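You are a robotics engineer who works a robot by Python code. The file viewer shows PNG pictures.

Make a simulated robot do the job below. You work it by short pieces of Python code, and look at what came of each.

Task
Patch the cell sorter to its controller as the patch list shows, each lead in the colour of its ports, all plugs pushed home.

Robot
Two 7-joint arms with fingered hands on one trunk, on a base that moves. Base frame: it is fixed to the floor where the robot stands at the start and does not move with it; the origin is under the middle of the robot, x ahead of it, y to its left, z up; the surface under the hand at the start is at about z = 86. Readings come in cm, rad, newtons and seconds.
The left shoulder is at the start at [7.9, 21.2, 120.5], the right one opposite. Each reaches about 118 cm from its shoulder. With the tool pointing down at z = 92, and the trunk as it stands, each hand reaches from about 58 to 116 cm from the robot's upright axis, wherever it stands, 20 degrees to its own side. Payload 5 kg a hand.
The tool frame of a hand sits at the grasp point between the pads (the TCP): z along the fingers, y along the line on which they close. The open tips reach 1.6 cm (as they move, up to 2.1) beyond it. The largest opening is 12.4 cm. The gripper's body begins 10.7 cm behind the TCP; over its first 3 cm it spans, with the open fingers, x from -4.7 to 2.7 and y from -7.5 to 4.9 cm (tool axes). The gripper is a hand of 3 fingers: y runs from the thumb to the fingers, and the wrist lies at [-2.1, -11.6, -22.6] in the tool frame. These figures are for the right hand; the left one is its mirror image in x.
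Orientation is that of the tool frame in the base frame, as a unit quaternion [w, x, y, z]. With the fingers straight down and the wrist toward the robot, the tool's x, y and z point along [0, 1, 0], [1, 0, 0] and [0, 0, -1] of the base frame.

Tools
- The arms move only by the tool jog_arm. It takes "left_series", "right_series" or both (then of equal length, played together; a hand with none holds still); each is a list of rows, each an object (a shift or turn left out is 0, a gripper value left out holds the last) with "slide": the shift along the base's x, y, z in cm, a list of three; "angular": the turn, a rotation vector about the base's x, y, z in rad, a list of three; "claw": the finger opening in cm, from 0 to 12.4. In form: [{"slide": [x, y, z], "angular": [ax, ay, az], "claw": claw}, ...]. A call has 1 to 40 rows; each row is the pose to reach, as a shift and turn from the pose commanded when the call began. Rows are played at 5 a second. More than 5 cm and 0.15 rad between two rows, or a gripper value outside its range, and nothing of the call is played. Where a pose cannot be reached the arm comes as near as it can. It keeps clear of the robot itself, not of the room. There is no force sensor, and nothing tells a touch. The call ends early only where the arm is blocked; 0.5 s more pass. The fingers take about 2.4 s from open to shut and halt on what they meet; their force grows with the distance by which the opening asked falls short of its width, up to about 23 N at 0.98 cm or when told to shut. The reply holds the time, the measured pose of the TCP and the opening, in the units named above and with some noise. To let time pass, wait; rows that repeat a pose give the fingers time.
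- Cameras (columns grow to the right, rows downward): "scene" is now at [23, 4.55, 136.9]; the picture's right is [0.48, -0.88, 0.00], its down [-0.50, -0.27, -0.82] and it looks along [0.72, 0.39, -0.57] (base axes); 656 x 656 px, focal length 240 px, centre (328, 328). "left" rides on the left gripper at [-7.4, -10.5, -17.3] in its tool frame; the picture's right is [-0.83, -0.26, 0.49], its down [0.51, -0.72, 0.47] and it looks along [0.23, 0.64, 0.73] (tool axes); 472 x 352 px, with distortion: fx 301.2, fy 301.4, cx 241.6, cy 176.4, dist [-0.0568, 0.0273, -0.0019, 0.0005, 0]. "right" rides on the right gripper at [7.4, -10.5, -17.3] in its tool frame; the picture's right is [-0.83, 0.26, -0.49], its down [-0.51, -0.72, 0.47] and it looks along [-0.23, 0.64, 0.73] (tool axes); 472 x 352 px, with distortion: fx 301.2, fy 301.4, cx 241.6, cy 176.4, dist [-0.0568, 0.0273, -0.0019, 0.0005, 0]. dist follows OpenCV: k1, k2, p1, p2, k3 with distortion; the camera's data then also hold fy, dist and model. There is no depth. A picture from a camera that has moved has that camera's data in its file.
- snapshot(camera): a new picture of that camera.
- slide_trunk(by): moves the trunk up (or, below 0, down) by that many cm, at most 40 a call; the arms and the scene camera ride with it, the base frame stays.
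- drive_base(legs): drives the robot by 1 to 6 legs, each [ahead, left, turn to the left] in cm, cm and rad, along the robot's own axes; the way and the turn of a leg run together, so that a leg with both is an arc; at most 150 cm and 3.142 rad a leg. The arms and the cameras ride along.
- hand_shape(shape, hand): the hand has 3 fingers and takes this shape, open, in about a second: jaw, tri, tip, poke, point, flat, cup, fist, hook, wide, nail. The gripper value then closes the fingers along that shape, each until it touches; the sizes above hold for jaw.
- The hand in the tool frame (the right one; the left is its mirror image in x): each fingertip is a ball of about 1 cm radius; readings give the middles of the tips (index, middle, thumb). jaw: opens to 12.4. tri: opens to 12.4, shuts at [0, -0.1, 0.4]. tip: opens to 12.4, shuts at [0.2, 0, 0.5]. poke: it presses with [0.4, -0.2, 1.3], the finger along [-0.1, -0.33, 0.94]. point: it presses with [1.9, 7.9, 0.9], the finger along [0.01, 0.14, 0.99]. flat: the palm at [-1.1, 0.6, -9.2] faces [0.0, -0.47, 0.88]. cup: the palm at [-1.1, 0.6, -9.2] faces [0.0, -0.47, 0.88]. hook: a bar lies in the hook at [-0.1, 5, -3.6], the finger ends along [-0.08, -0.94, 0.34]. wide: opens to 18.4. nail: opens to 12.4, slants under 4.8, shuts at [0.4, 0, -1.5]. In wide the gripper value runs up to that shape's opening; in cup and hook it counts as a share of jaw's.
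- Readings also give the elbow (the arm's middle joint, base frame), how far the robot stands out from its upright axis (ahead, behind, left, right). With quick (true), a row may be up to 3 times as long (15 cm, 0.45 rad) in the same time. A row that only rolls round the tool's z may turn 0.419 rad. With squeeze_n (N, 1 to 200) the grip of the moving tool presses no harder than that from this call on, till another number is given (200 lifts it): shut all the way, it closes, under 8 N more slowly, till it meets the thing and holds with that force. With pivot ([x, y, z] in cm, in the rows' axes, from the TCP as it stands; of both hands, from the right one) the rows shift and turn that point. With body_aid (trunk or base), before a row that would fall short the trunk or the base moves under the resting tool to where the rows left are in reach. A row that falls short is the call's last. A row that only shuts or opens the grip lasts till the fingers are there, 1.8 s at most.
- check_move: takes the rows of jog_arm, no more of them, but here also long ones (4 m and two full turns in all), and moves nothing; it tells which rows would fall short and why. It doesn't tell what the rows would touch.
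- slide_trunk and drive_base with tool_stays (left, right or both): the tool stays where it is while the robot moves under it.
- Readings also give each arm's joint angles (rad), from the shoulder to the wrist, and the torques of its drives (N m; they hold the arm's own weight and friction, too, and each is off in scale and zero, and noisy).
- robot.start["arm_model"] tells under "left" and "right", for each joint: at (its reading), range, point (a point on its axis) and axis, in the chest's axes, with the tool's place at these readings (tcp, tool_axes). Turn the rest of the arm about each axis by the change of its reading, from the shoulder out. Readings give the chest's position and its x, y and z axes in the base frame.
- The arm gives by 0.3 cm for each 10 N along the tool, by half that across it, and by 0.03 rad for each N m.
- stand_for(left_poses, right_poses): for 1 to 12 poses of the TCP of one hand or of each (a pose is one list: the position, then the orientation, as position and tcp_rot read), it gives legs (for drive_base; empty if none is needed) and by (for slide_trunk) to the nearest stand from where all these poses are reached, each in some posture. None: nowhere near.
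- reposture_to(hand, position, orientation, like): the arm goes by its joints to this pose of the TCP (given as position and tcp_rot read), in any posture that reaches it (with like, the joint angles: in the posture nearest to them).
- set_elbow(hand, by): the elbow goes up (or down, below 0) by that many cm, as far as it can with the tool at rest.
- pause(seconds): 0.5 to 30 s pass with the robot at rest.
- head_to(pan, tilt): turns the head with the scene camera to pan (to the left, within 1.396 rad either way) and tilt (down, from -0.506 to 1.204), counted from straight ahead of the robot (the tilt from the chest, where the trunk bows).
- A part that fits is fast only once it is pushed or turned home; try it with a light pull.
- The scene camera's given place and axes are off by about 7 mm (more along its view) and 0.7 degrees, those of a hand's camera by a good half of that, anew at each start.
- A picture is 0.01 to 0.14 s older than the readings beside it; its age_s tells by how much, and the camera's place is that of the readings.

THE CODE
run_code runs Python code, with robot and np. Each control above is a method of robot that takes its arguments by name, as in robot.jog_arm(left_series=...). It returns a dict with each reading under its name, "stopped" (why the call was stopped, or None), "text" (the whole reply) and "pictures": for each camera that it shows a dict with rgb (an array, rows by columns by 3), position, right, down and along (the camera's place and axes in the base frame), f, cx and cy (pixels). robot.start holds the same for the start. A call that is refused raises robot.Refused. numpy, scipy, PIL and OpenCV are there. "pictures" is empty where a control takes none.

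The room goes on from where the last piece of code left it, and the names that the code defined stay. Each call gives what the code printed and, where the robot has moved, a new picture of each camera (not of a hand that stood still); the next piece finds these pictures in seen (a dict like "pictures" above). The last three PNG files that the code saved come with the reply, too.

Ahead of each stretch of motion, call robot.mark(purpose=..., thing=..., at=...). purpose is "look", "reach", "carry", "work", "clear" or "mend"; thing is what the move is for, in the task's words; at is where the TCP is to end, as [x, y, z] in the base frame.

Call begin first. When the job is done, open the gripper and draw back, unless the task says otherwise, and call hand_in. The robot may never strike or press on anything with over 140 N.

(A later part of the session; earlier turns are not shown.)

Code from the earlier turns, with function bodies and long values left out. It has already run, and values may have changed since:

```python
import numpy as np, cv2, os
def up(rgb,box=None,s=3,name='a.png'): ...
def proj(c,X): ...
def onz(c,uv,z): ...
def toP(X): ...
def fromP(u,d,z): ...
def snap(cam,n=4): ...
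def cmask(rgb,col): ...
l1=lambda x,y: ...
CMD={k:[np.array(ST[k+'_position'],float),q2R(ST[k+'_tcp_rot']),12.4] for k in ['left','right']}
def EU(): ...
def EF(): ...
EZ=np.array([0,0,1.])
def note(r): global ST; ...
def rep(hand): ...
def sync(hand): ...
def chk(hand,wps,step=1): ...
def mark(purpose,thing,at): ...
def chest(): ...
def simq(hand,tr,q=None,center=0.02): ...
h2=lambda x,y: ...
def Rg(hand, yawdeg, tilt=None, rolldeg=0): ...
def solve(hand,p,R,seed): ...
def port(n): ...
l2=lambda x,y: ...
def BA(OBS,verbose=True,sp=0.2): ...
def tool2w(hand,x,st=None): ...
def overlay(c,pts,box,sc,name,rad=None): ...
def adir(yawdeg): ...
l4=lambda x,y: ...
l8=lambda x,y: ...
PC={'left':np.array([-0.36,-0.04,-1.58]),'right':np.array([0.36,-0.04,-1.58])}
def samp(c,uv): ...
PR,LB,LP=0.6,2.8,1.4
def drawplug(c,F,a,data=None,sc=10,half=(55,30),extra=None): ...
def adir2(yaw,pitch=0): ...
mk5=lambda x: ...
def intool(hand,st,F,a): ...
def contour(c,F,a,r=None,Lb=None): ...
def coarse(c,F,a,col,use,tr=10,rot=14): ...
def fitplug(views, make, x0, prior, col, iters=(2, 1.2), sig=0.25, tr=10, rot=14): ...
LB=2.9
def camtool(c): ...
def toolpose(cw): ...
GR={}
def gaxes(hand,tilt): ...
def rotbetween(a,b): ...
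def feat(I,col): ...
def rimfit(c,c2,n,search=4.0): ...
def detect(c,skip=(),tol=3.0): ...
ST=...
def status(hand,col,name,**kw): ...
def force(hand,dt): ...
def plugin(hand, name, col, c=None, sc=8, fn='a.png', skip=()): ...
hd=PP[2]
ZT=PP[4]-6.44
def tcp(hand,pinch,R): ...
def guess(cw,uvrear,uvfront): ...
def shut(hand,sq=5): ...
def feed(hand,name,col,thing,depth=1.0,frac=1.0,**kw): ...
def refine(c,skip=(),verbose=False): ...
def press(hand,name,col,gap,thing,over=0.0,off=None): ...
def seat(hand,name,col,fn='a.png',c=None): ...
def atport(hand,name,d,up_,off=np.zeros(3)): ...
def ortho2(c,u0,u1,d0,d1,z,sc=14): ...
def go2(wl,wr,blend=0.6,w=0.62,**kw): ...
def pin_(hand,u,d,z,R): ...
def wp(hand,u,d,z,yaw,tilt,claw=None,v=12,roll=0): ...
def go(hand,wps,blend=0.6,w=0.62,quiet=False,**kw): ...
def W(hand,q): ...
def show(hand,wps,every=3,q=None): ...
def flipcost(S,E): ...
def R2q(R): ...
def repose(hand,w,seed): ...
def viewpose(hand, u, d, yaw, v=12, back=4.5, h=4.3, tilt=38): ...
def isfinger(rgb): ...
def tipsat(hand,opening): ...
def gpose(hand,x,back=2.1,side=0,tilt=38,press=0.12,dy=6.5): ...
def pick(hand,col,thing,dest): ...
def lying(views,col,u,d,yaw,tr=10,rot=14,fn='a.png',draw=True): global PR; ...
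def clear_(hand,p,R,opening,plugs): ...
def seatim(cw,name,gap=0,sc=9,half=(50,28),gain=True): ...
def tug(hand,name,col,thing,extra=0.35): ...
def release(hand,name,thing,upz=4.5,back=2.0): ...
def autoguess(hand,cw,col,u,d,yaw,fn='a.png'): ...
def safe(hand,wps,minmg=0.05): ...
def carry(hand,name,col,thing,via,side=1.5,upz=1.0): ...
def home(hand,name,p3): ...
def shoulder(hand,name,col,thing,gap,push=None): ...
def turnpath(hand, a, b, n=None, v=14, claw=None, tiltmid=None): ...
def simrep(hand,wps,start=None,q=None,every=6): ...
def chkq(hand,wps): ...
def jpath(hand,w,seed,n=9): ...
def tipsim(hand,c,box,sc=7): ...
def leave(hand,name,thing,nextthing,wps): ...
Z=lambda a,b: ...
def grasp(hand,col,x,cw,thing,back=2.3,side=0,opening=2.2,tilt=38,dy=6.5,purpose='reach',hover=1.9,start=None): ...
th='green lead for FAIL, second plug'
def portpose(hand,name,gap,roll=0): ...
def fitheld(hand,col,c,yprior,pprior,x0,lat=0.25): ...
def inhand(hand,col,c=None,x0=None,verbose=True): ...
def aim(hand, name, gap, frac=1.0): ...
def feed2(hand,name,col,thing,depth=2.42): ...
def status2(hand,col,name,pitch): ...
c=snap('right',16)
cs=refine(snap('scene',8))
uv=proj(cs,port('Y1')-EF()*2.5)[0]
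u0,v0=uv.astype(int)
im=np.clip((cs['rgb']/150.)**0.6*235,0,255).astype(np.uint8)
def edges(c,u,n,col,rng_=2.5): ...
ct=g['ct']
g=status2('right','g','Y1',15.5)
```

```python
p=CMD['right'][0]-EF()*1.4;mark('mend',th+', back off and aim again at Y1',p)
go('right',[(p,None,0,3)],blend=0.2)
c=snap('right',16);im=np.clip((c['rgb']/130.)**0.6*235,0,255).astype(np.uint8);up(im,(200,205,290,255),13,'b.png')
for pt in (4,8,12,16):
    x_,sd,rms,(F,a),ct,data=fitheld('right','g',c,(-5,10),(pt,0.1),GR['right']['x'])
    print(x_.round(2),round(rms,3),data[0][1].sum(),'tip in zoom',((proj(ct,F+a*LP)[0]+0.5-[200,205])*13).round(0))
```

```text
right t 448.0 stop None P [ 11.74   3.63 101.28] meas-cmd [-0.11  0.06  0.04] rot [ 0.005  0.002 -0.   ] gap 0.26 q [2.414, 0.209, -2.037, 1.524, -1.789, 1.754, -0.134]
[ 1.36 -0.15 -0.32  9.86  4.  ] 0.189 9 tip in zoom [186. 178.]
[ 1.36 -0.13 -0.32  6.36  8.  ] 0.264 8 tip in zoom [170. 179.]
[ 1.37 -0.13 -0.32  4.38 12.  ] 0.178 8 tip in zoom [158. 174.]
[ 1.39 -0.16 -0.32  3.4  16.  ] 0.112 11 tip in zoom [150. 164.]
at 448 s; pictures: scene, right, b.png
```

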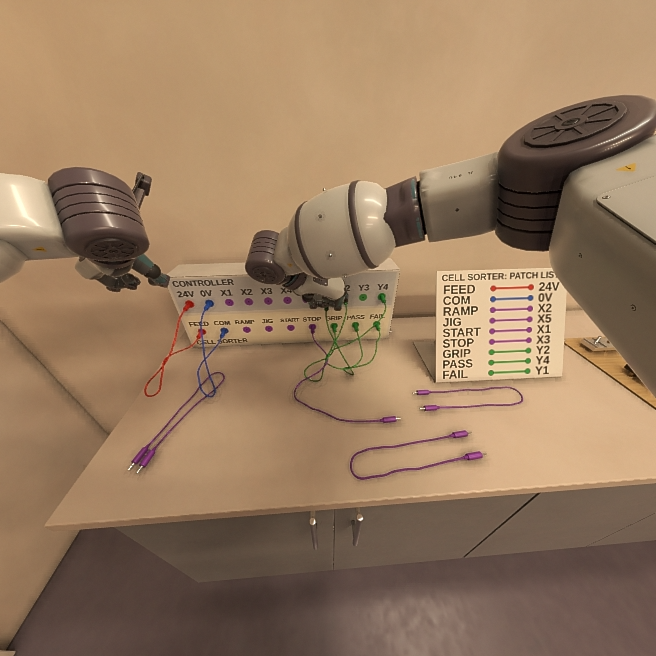

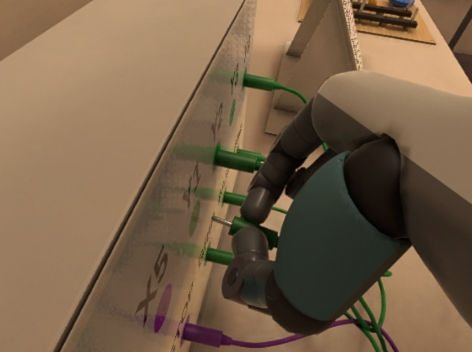

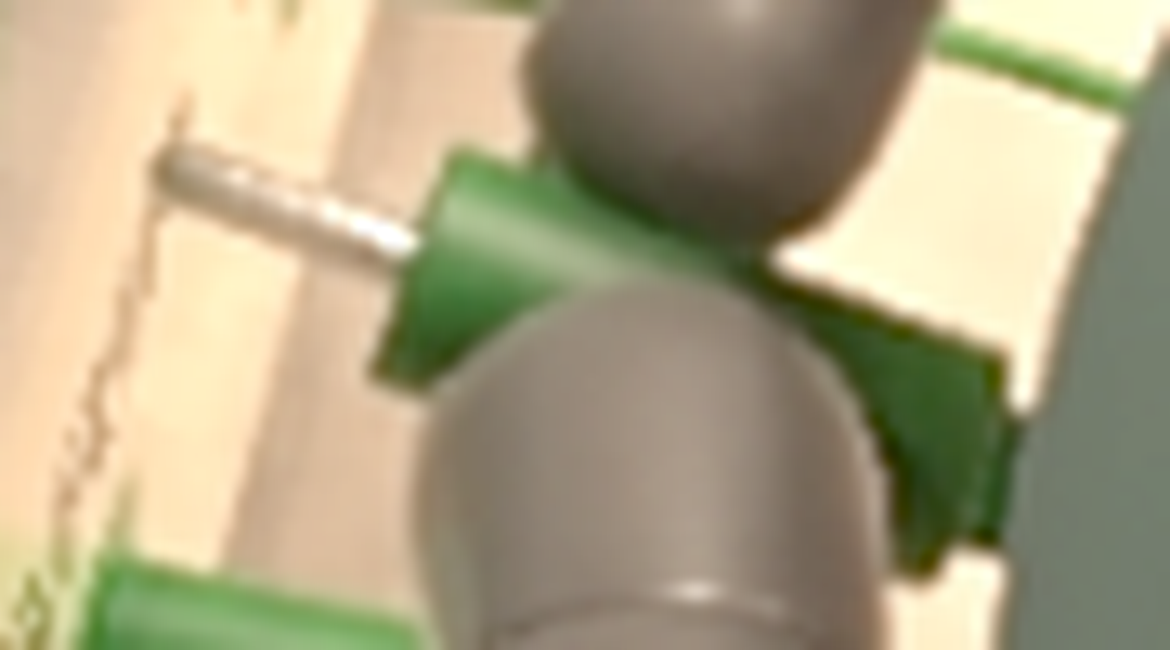

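```python
Wr=[wp('right',9,12,105,15,28,0,10),wp('right',2,21,101,48,30,0,14),wp('right',-4,24,92,78,32,0,12),wp('right',-5,24,ZT+1.15,80,32,0,6)]
if safe('right',Wr):
    mark('mend',th+', lay it down to grip it anew',Wr[-1][0]);go('right',Wr,squeeze_n=200)
    V=viewpose('right',-5,24,80,v=7,h=3.8,back=4.0)
    go('right',[(None,None,2.4,5,0.6),(CMD['right'][0]+EZ*1.8,None,2.4,6),V],blend=0.3)
    cw=refine(snap('right'),verbose=True);up(cw['rgb'],(110,130,330,310),5,'l.png')
```

```text
21 rows; every row is in reach
right fingertips at the last pose, as now bent (base frame): [[67.8, 53.0, 87.4], [67.1, 48.2, 91.1], [65.4, 52.4, 87.4]]
sim: err 0.0 margin 0.15 |q2| range 0.21 0.52 elbow z min 111 q end [ 1.86  0.52 -1.74  2.13 -2.71  1.22 -0.92]
right t 452.5 stop None P [-5.59 23.79 85.76] meas-cmd [-0.07 -0.07 -0.07] rot [-0.    -0.    -0.005] gap 0.0 q [2.29, 0.358, -2.183, 2.14, -2.686, 1.03, -0.48]
right t 455.7 stop None P [-1.66 24.36 88.47] meas-cmd [ 0.05 -0.1  -0.08] rot [-0.002  0.003  0.002] gap 2.26 q [2.274, 0.475, -2.164, 2.238, -2.775, 1.101, -0.372]
['RAMP', 'JIG', 'START'] [ 0.017  0.019  0.041 -0.     0.001 -0.   ] 0.08271468579829389
at 456 s; pictures: scene, right, l.png
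```

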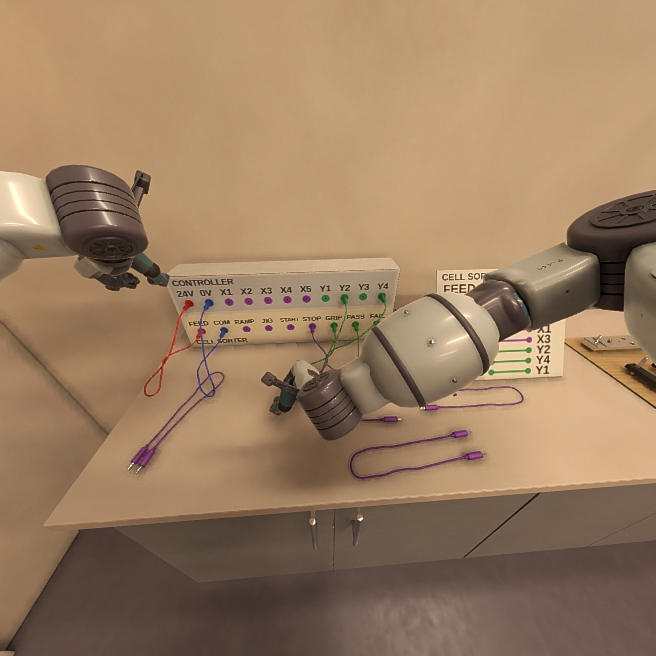

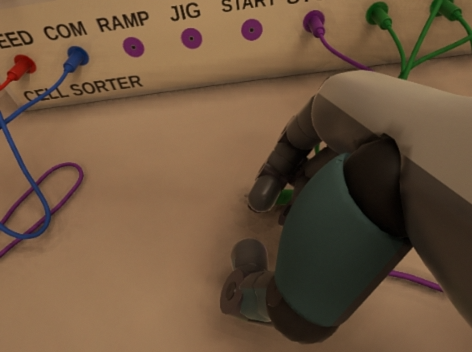

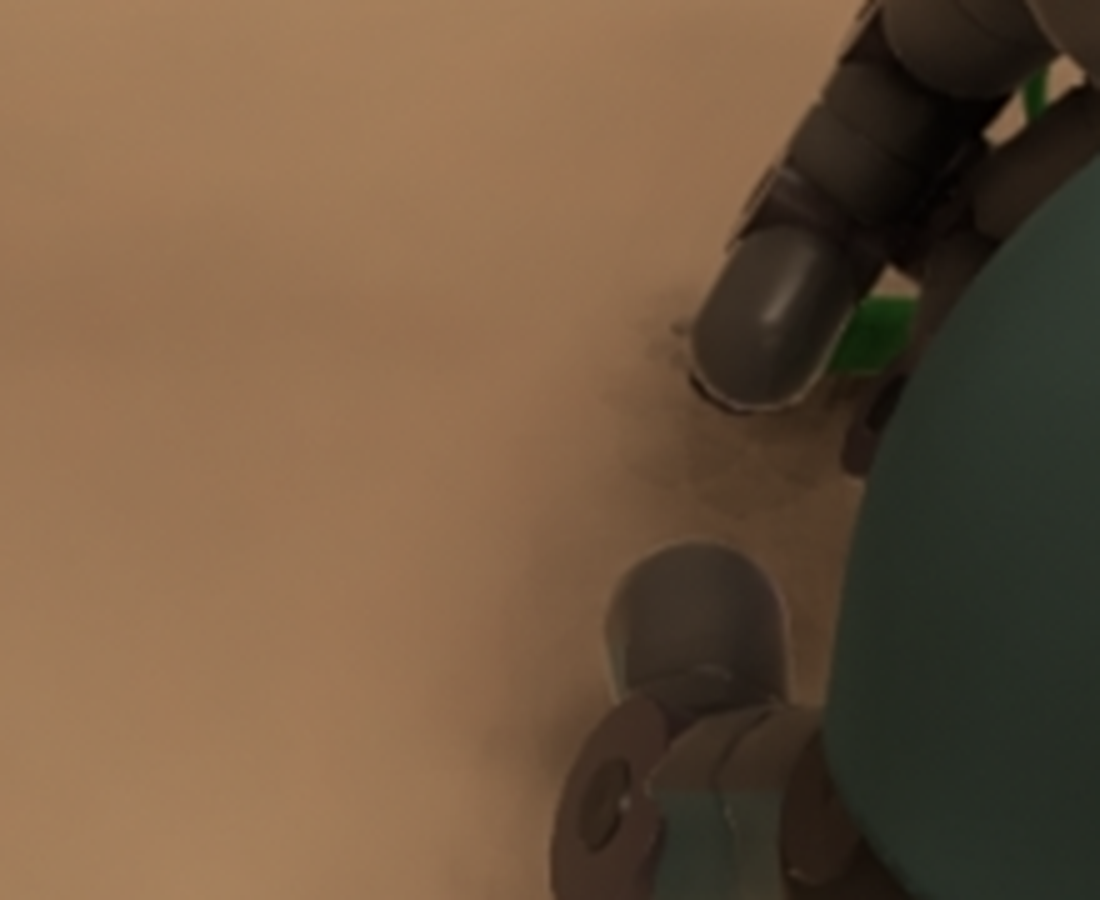

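```python
A,B=onz(cw,(287,197),ZT+0.6),onz(cw,(245,195.5),ZT+0.6);print(toP(A),toP(B))
yw=(np.degrees(np.arctan2(*(B-A)[[1,0]])-hd)+180)%360-180;M=toP(B-adir(yw)*(LP+LB/2));print(M,yw)
V=viewpose('right',M[0],M[1],yw,v=8,h=4.8,back=4.8)
Wr=[(CMD['right'][0]+EZ*1.5+EU()*2,None,2.4,8),V]
if safe('right',Wr):
    mark('mend',th,V[0]);go('right',Wr,blend=0.4)
    cw=refine(snap('right'),verbose=True);up(cw['rgb'],(110,130,330,310),5,'l.png');x=autoguess('right',cw,'g',M[0],M[1],yw,fn='b.png')
```

```text
[ 1.382 20.004 86.815] [-2.021 19.405 86.815]
[ 0.786 19.899 86.815] 80.02796576383656
9 rows; every row is in reach
right fingertips at the last pose, as now bent (base frame): [[75.3, 43.6, 90.9], [72.8, 39.6, 93.2], [70.9, 43.3, 91.1]]
sim: err 0.0 margin 0.09 |q2| range 0.54 0.77 elbow z min 109 q end [ 1.76  0.77 -1.56  2.21 -2.72  1.15 -0.98]
right t 457.8 stop None P [ 4.79 20.46 89.67] meas-cmd [-0.07 -0.03  0.12] rot [-0.     0.001  0.003] gap 2.26 q [2.251, 0.672, -2.101, 2.218, -2.745, 0.983, -0.569]
['RAMP', 'JIG', 'START'] [-0.041 -0.013  0.059 -0.     0.     0.   ] 0.1490048022264574
front face u,d,yaw [-0.79 19.56 77.31] sd [0.01 0.01 0.28] rms 0.13 n [45] edge excess px [0.08 0.02]
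at 458 s; pictures: scene, right, l.png, b.png
```

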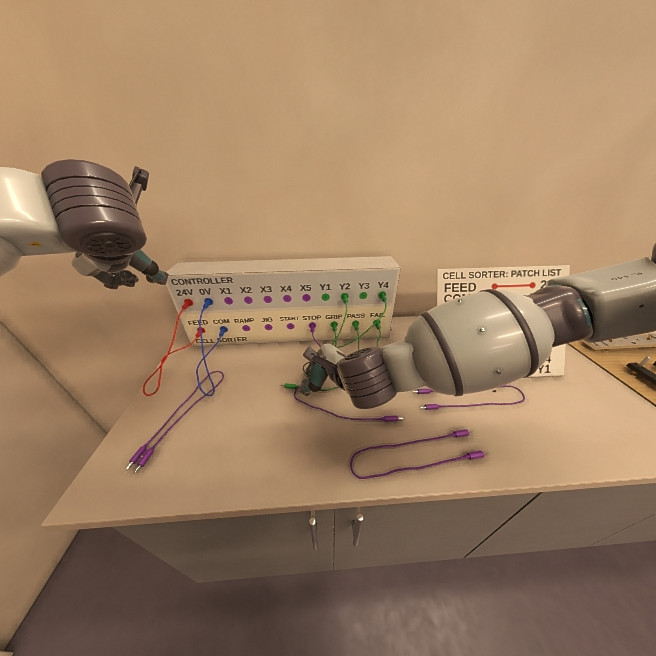

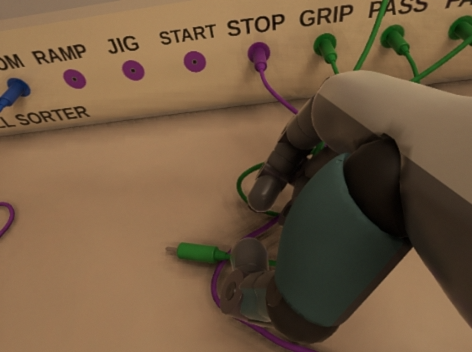

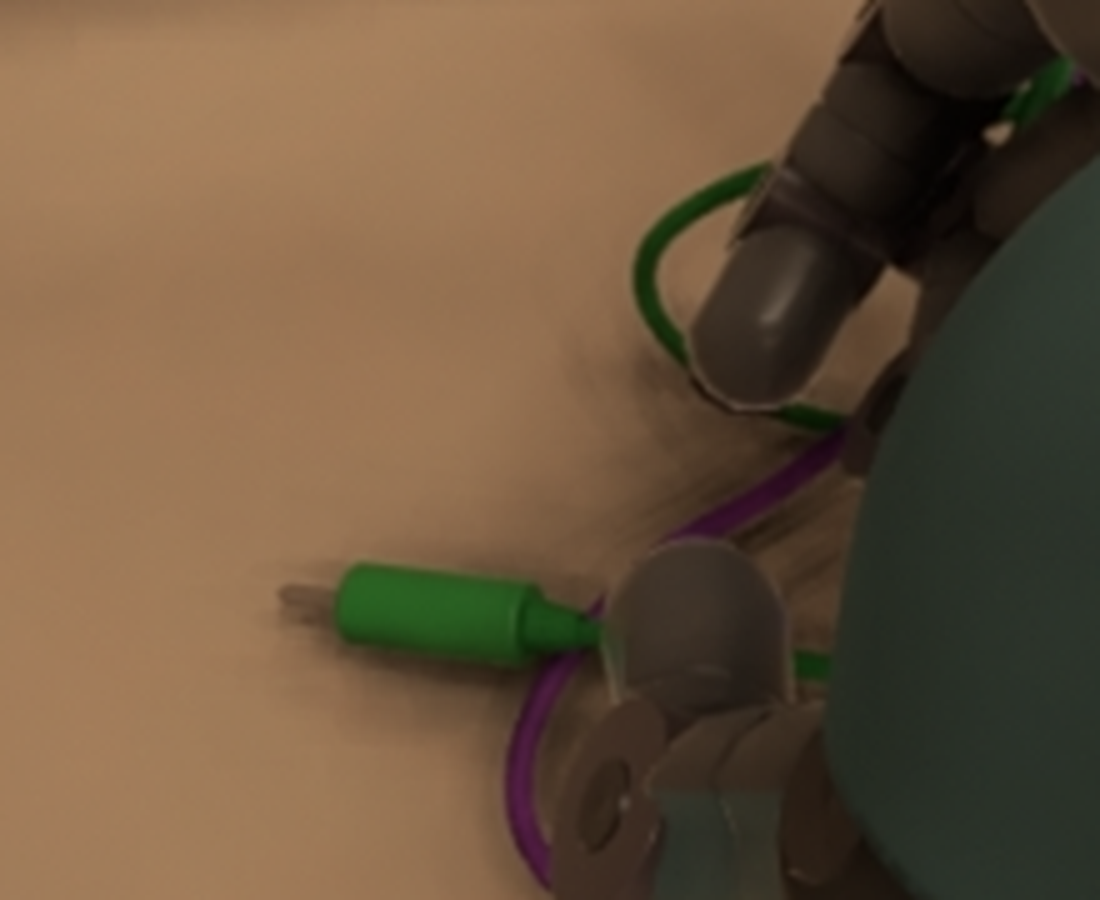

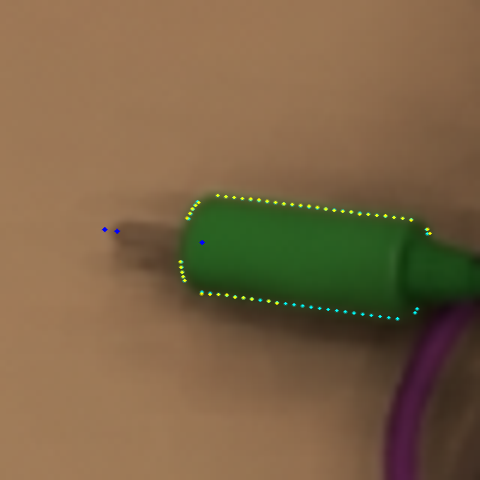

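```python
def grasp(hand,col,x,cw,thing,back=2.3,side=0,opening=2.2,tilt=38,dy=6.5,purpose='reach',hover=1.9,start=None,sh=0.4):
    pw,Rw=toolpose(cw);off=0.7*(CMD[hand][0]-pw);off[2]=max(off[2],-0.03)
    pg,R=gpose(hand,x,back,side,tilt,dy=dy);mark(purpose,thing,pg+off)
    if start is None: wps=[(pg+off+EZ*hover,R,opening,7 if hover>1 else 3),(pg+off,None,opening,3)]
    else:
        p0=gpose(hand,x,start,side,tilt,dy=dy)[0]+off
        wps=[(p0+EZ*hover,R,opening,7),(p0+EZ*sh,None,opening,3),(None,None,opening,3,0.2),(pg+off+EZ*sh,None,opening,3),(pg+off,None,opening,2)]
    go(hand,wps,blend=0.3,squeeze_n=5);GR[hand]=dict(tilt=tilt,tq=np.array(ST[hand+'_joint torques']))
    dz=ST[hand+'_position'][2]-CMD[hand][0][2];print('off',off.round(2),'dz',round(dz,2),ST[hand+'_fingertips'])
    return dz<0.42
ok=grasp('right','g',x,cw,th,start=1.0,sh=0.15,opening=2.2,purpose='mend')
up(snap('right',2)['rgb'],(150,150,330,330),5,'l.png')
```

```text
right t 461.0 stop None P [ 0.69 19.73 85.57] meas-cmd [-0.15  0.01  0.09] rot [-0.     0.001 -0.001] gap 2.24 q [2.149, 0.557, -2.073, 2.14, -2.794, 1.075, -0.494]
off [0.07 0.01 0.  ] dz 0.09 [[0.51, 2.09, -1.36], [-1.37, -0.51, -5.65], [0.39, -2.1, -1.67]]
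at 461 s; pictures: scene, right, l.png
```

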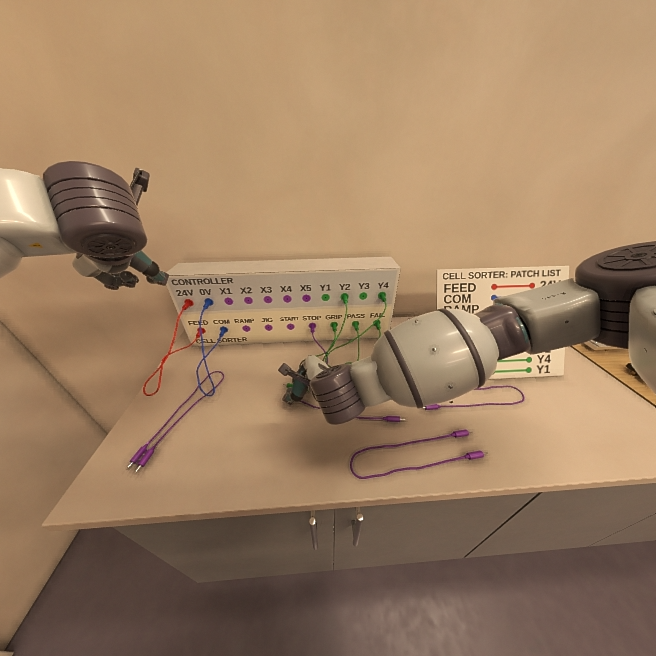

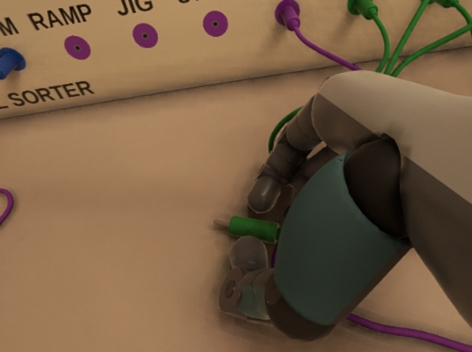

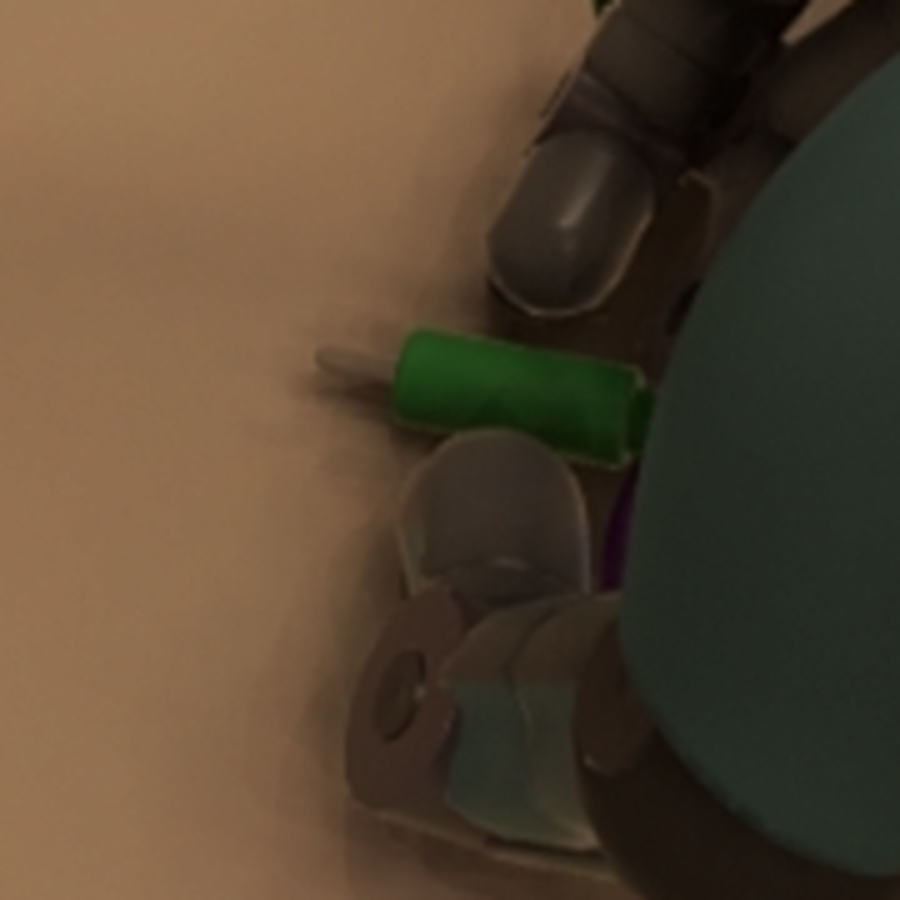

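```python
cw=refine(snap('right',5),verbose=True);Z=lambda a,b:(150+a/5,150+b/5)
x=lying([cw],'g',*guess(cw,Z(630,415),Z(405,372)),tr=3,rot=4,fn='b.png')
ok=grasp('right','g',x,cw,th,back=2.25,hover=0.2,opening=2.2,purpose='mend')
up(snap('right',2)['rgb'],(150,150,330,330),5,'l.png')
```

```text
['RAMP', 'JIG', 'START'] [ 0.064  0.012  0.083 -0.     0.001  0.001] 0.0980347662526242
front face u,d,yaw [-0.16 19.38 70.57] sd [0.01 0.01 0.5 ] rms 0.22 n [23] edge excess px [0.1  0.03]
right t 462.4 stop None P [ 1.3  19.81 85.71] meas-cmd [-0.1   0.02  0.26] rot [-0.003  0.004 -0.001] gap 2.24 q [2.129, 0.529, -2.063, 2.152, -2.773, 1.206, -0.415]
off [ 0.01 -0.04 -0.03] dz 0.26 [[0.51, 2.09, -1.36], [-1.3, -0.36, -5.69], [0.33, -2.06, -1.7]]
at 462 s; pictures: scene, right, b.png, l.png
```

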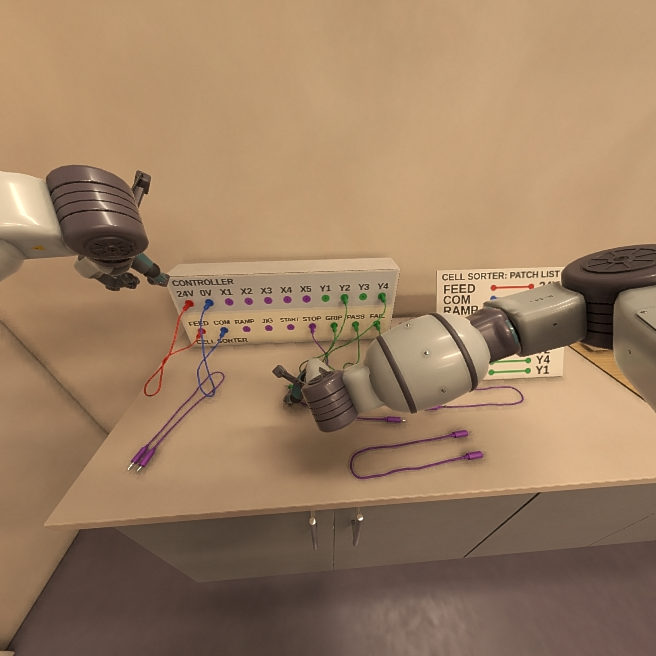

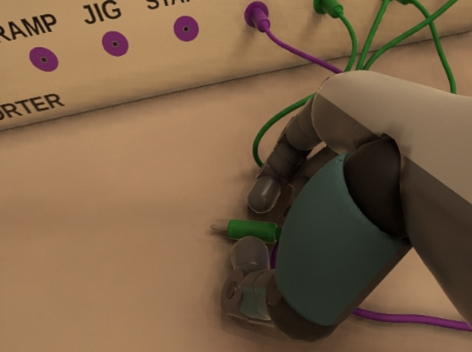

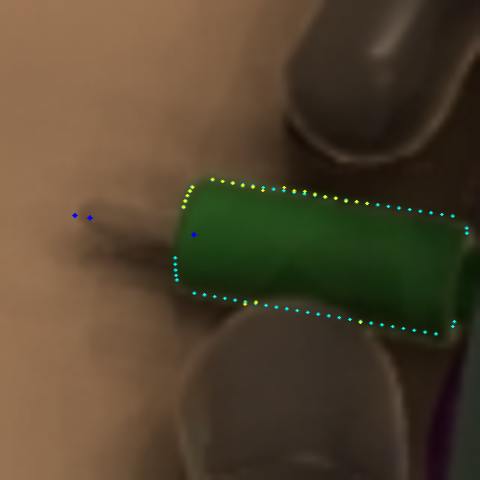

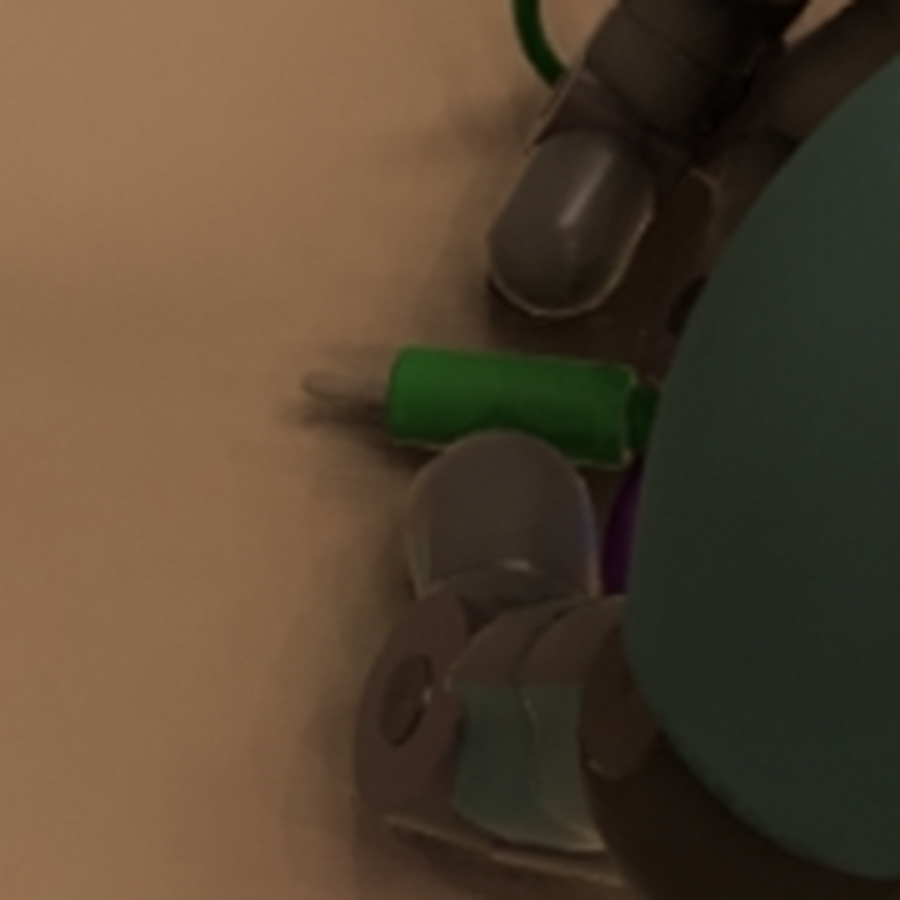

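```python
shut('right');a=adir(x[2]);p=CMD['right'][0].copy()
mark('mend',th+', slide it off the purple cord',p+a*1.7)
go('right',[(p+EZ*0.35+a*0.3,None,0,3),(p+EZ*0.35+a*1.7,None,0,4),(p+EZ*0.1+a*1.7,None,0,3),(None,None,2.2,3,0.6)],blend=0.2)
cw=refine(snap('right',5),verbose=True);up(cw['rgb'],(150,150,330,330),5,'l.png')
F=toP(fromP(x[0],x[1],0)+a*1.2);x=lying([cw],'g',F[0],F[1],x[2],tr=6,rot=8,fn='b.png')
```

```text
shut: t 464.0 gap 0.69 [[0.59, 1.07, -1.41], [-1.15, -0.44, -6.26], [0.39, -1.66, -1.72]]
right t 466.8 stop None P [-0.18 19.4  85.69] meas-cmd [0.03 0.18 0.14] rot [-0.002  0.002  0.002] gap 2.38 q [2.122, 0.494, -2.047, 2.124, -2.758, 1.215, -0.419]
['RAMP', 'JIG', 'START'] [-0.072 -0.03   0.032  0.    -0.    -0.   ] 0.08997048392655671
code98:7: RuntimeWarning: Mean of empty slice
  print('front face u,d,yaw',x.round(2),'sd',sd.round(2),'rms',round(rms,2),'n',[int(k[1].sum()) for k in data],'edge excess px',np.round([np.nanmean(e[:24]),np.nanmean(e[24:48])],2))
front face u,d,yaw [-1.32 18.97 74.93] sd [0.01 0.01 0.48] rms 0.2 n [22] edge excess px [  nan -0.01]
at 467 s; pictures: scene, right, l.png, b.png
```

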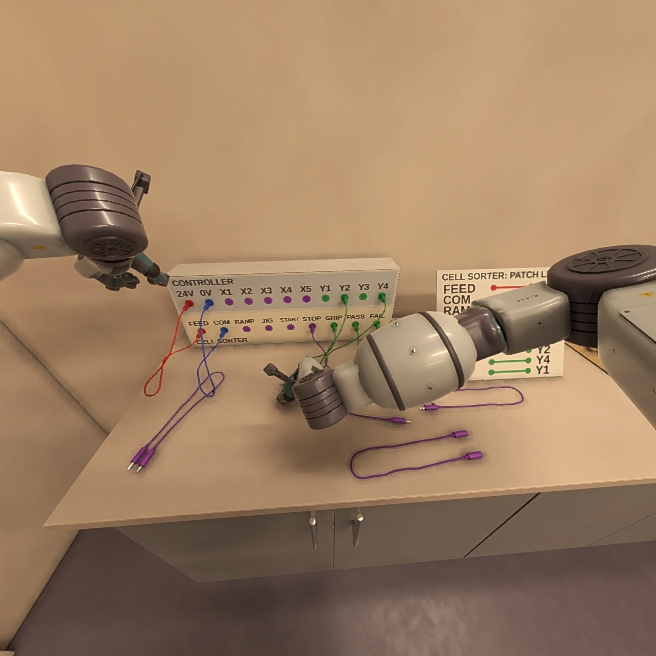

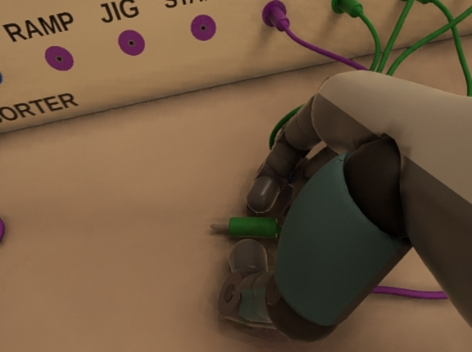

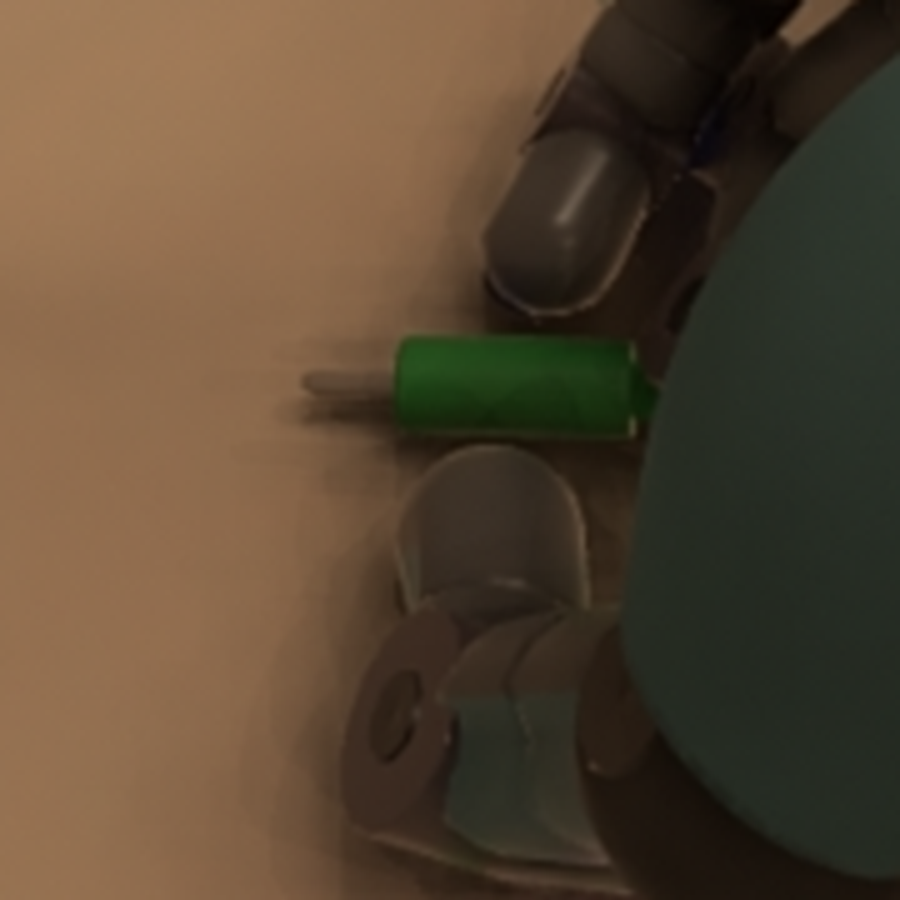

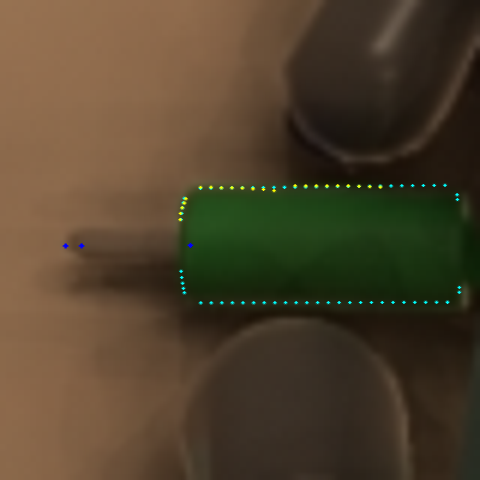

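```python
def carry(hand,name,col,thing,via,side=1.5,upz=1.0,sq=11):
    pI,RI=portpose(hand,name,1.2)
    Wc=list(via)+[(pI-EF()*5+EZ*upz+EU()*side,RI,0,14),(pI-EF()*2,RI,0,8),(pI,None,0,5)]
    if not safe(hand,Wc): return None
    mark('carry',thing+' to '+name,pI)
    if not go(hand,Wc,squeeze_n=sq): return None
    return status(hand,col,name)
if grasp('right','g',x,cw,th,back=2.35,hover=0.25,opening=2.3,purpose='mend') and pick('right','g',th,'Y1') and GR['right']['x'][0]>1.9:
    g=carry('right','Y1','g',th,[wp('right',1,21,97,58,38,0,13),wp('right',5,17,105,30,38,0,13),wp('right',8,12,105.5,12,38,0,12)],side=-1.5,upz=0.7,sq=200)
```

```text
right t 467.9 stop None P [ 0.4  19.43 85.61] meas-cmd [0.01 0.23 0.16] rot [-0.004  0.005 -0.   ] gap 2.32 q [2.135, 0.531, -2.065, 2.126, -2.78, 1.119, -0.471]
off [ 0.11 -0.04 -0.03] dz 0.16 [[0.5, 2.07, -1.34], [-1.29, -0.5, -5.56], [0.33, -2.34, -1.6]]
shut: t 469.5 gap 0.61 [[0.63, 1.01, -1.49], [-1.34, -0.47, -6.27], [0.38, -1.79, -1.72]]
right t 470.9 stop None P [ 0.48 19.25 87.53] meas-cmd [ 0.08  0.05 -0.12] rot [-0.002  0.001  0.002] gap 0.41 q [2.18, 0.538, -2.058, 2.149, -2.74, 1.122, -0.48]
in hand: ahead,y,up,yaw,pitch [ 1.5   0.02 -0.32 -6.89 -3.75] sd [0.01 0.02 0.03 0.4  0.82] rms 0.26 n 20 tips [[0.6, 1.03, -1.32], [0.33, -1.74, -1.59]]
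at 471 s; pictures: scene, right, a.png
```

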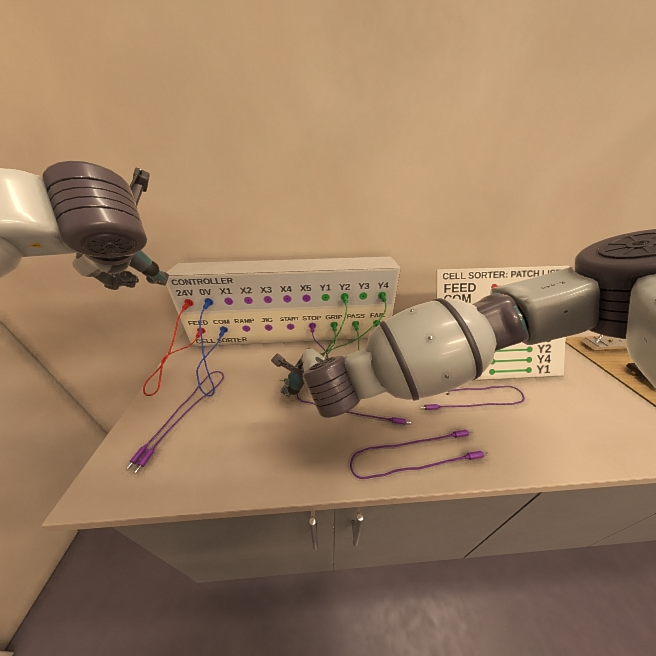

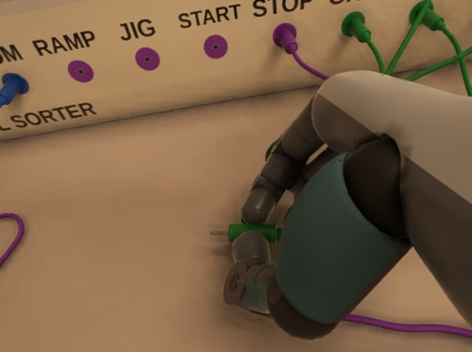

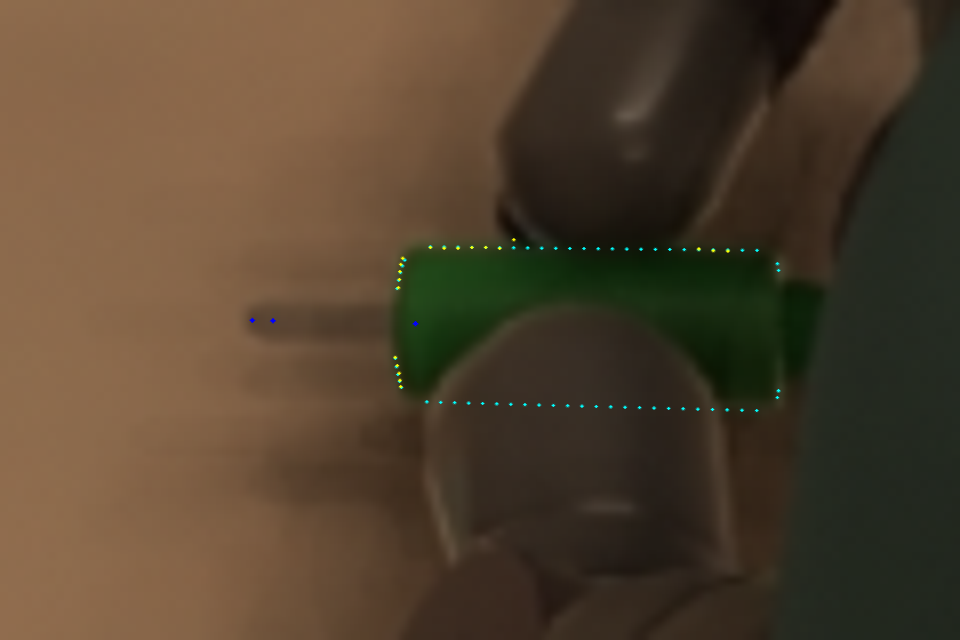

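```python
p=CMD['right'][0].copy();a=adir(x[2])
mark('mend',th+', grip it anew',p-EZ*2.1)
go('right',[(p-EZ*2.05+a*0.8,None,0,4),(None,None,2.3,3,0.6),(p+EZ*1.2+a*0.8,None,2.3,6),(p+EZ*1.4-a*0.6,None,2.3,5)],blend=0.2)
cw=refine(snap('right',5),verbose=True);up(cw['rgb'],(150,150,330,330),5,'l.png')
F=toP(fromP(x[0],x[1],0));x=lying([cw],'g',F[0],F[1],x[2],tr=10,rot=12,fn='b.png')
```

```text
right t 474.3 stop None P [ 1.05 19.36 89.1 ] meas-cmd [0.08 0.   0.05] rot [-0.002  0.001  0.002] gap 2.36 q [2.196, 0.555, -2.051, 2.164, -2.721, 1.121, -0.494]
['RAMP', 'JIG', 'START'] [-0.003 -0.066  0.023  0.001  0.    -0.   ] 0.10008044142564643
front face u,d,yaw [-1.13 19.14 78.94] sd [0.01 0.01 1.82] rms 0.12 n [11] edge excess px [-0.13 -0.09]
at 474 s; pictures: scene, right, l.png, b.png
```

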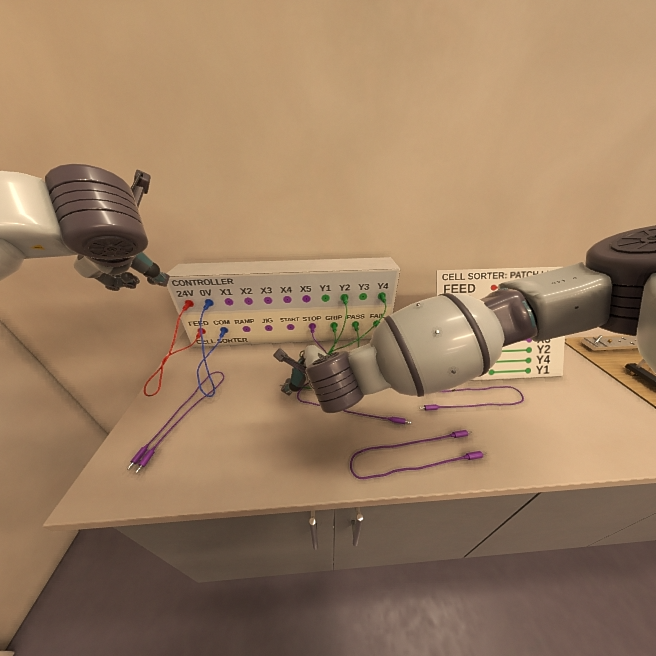

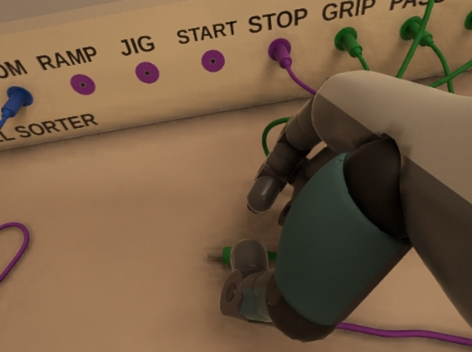

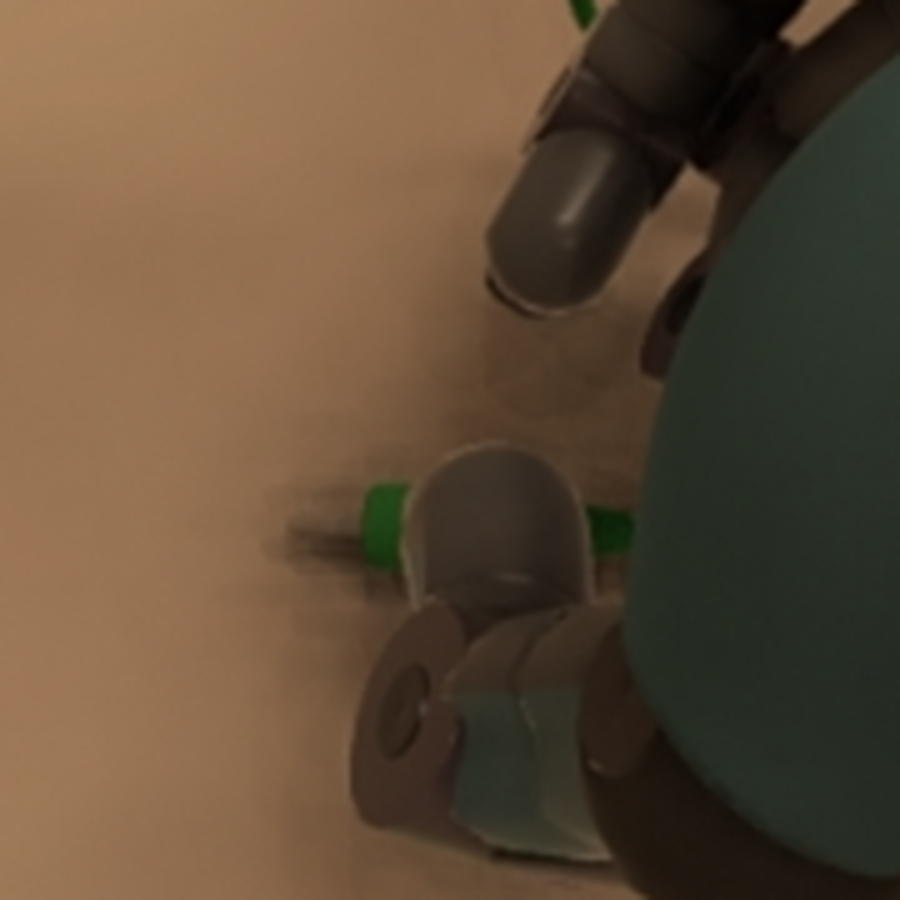

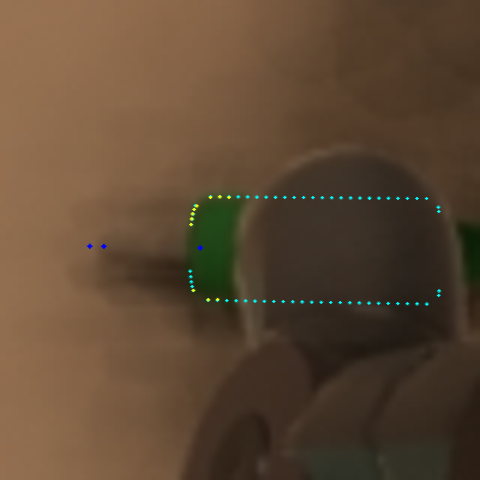

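```python
ok=grasp('right','g',x,cw,th,back=2.4,hover=2.6,opening=2.2,purpose='mend')
cw=refine(snap('right',4));x1=lying([cw],'g',*x,tr=8,rot=8,fn='b.png')
pin=np.array(ST['right_position'])+CMD['right'][1]@PC['right'];ahead=(fromP(x1[0],x1[1],0)-pin)@adir(x1[2]);print('ahead',ahead)
if ok and ahead>2.05 and pick('right','g',th,'Y1') and GR['right']['x'][0]>1.85:
    g=carry('right','Y1','g',th,[wp('right',1,21,97,58,38,0,13),wp('right',5,17,105,30,38,0,13),wp('right',8,12,105.5,12,38,0,12)],side=-1.5,upz=0.7,sq=200)
```

```text
right t 475.9 stop None P [ 0.68 19.41 85.69] meas-cmd [0.05 0.07 0.2 ] rot [0.004 0.003 0.004] gap 2.33 q [2.14, 0.559, -2.079, 2.122, -2.806, 1.03, -0.511]
off [ 0.02 -0.04  0.01] dz 0.2 [[0.46, 2.05, -1.34], [-1.4, -0.44, -5.64], [0.32, -2.25, -1.61]]
front face u,d,yaw [-1.06 19.19 77.66] sd [0.01 0.01 0.34] rms 0.24 n [27] edge excess px [-0.22 -0.05]
ahead 2.4319287987401577
shut: t 477.6 gap 0.6 [[0.56, 1.15, -1.44], [-1.2, -0.53, -6.32], [0.48, -1.65, -1.7]]
right t 478.8 stop None P [ 0.73 19.43 87.69] meas-cmd [0.1  0.08 0.  ] rot [0.003 0.002 0.002] gap 0.6 q [2.168, 0.567, -2.063, 2.14, -2.768, 1.035, -0.531]
in hand: ahead,y,up,yaw,pitch [ 2.22  0.1  -0.33 -6.68  1.25] sd [0.02 0.03 0.03 0.4  1.39] rms 0.18 n 22 tips [[0.56, 1.15, -1.44], [0.26, -1.74, -1.74]]
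20 rows; every row is in reach
right fingertips at the last pose, as now bent (base frame): [[90.5, 41.3, 102.9], [85.7, 41.9, 105.9], [89.6, 43.9, 103.0]]
sim: err 0.0 margin 0.11 |q2| range 0.2 0.62 elbow z min 116 q end [ 2.43  0.2  -2.08  1.62 -1.88  1.76  0.11]
right t 483.0 stop None P [ 11.67   4.19 101.4 ] meas-cmd [-0.01  0.   -0.09] rot [0.    0.001 0.001] gap 0.22 q [2.409, 0.211, -2.053, 1.618, -1.909, 1.775, 0.099]
in hand: ahead,y,up,yaw,pitch [ 2.07 -0.21 -0.32 -6.73 26.78] sd [0.01 0.02 0.03 0.4  0.69] rms 0.1 n 20 tips [[0.58, 1.01, -1.42], [0.4, -1.51, -1.59]]
['X5', 'Y1'] [-0.031 -0.02   0.036 -0.     0.     0.001] 0.11196968345936398
tip-port u,d,z [-0.28  1.53  1.44] axis yaw,pitch [-0.1 26.6] tool(cam)-cmd [-0.05 -0.05 -0.11]
at 483 s; pictures: scene, right, b.png, a.png
```

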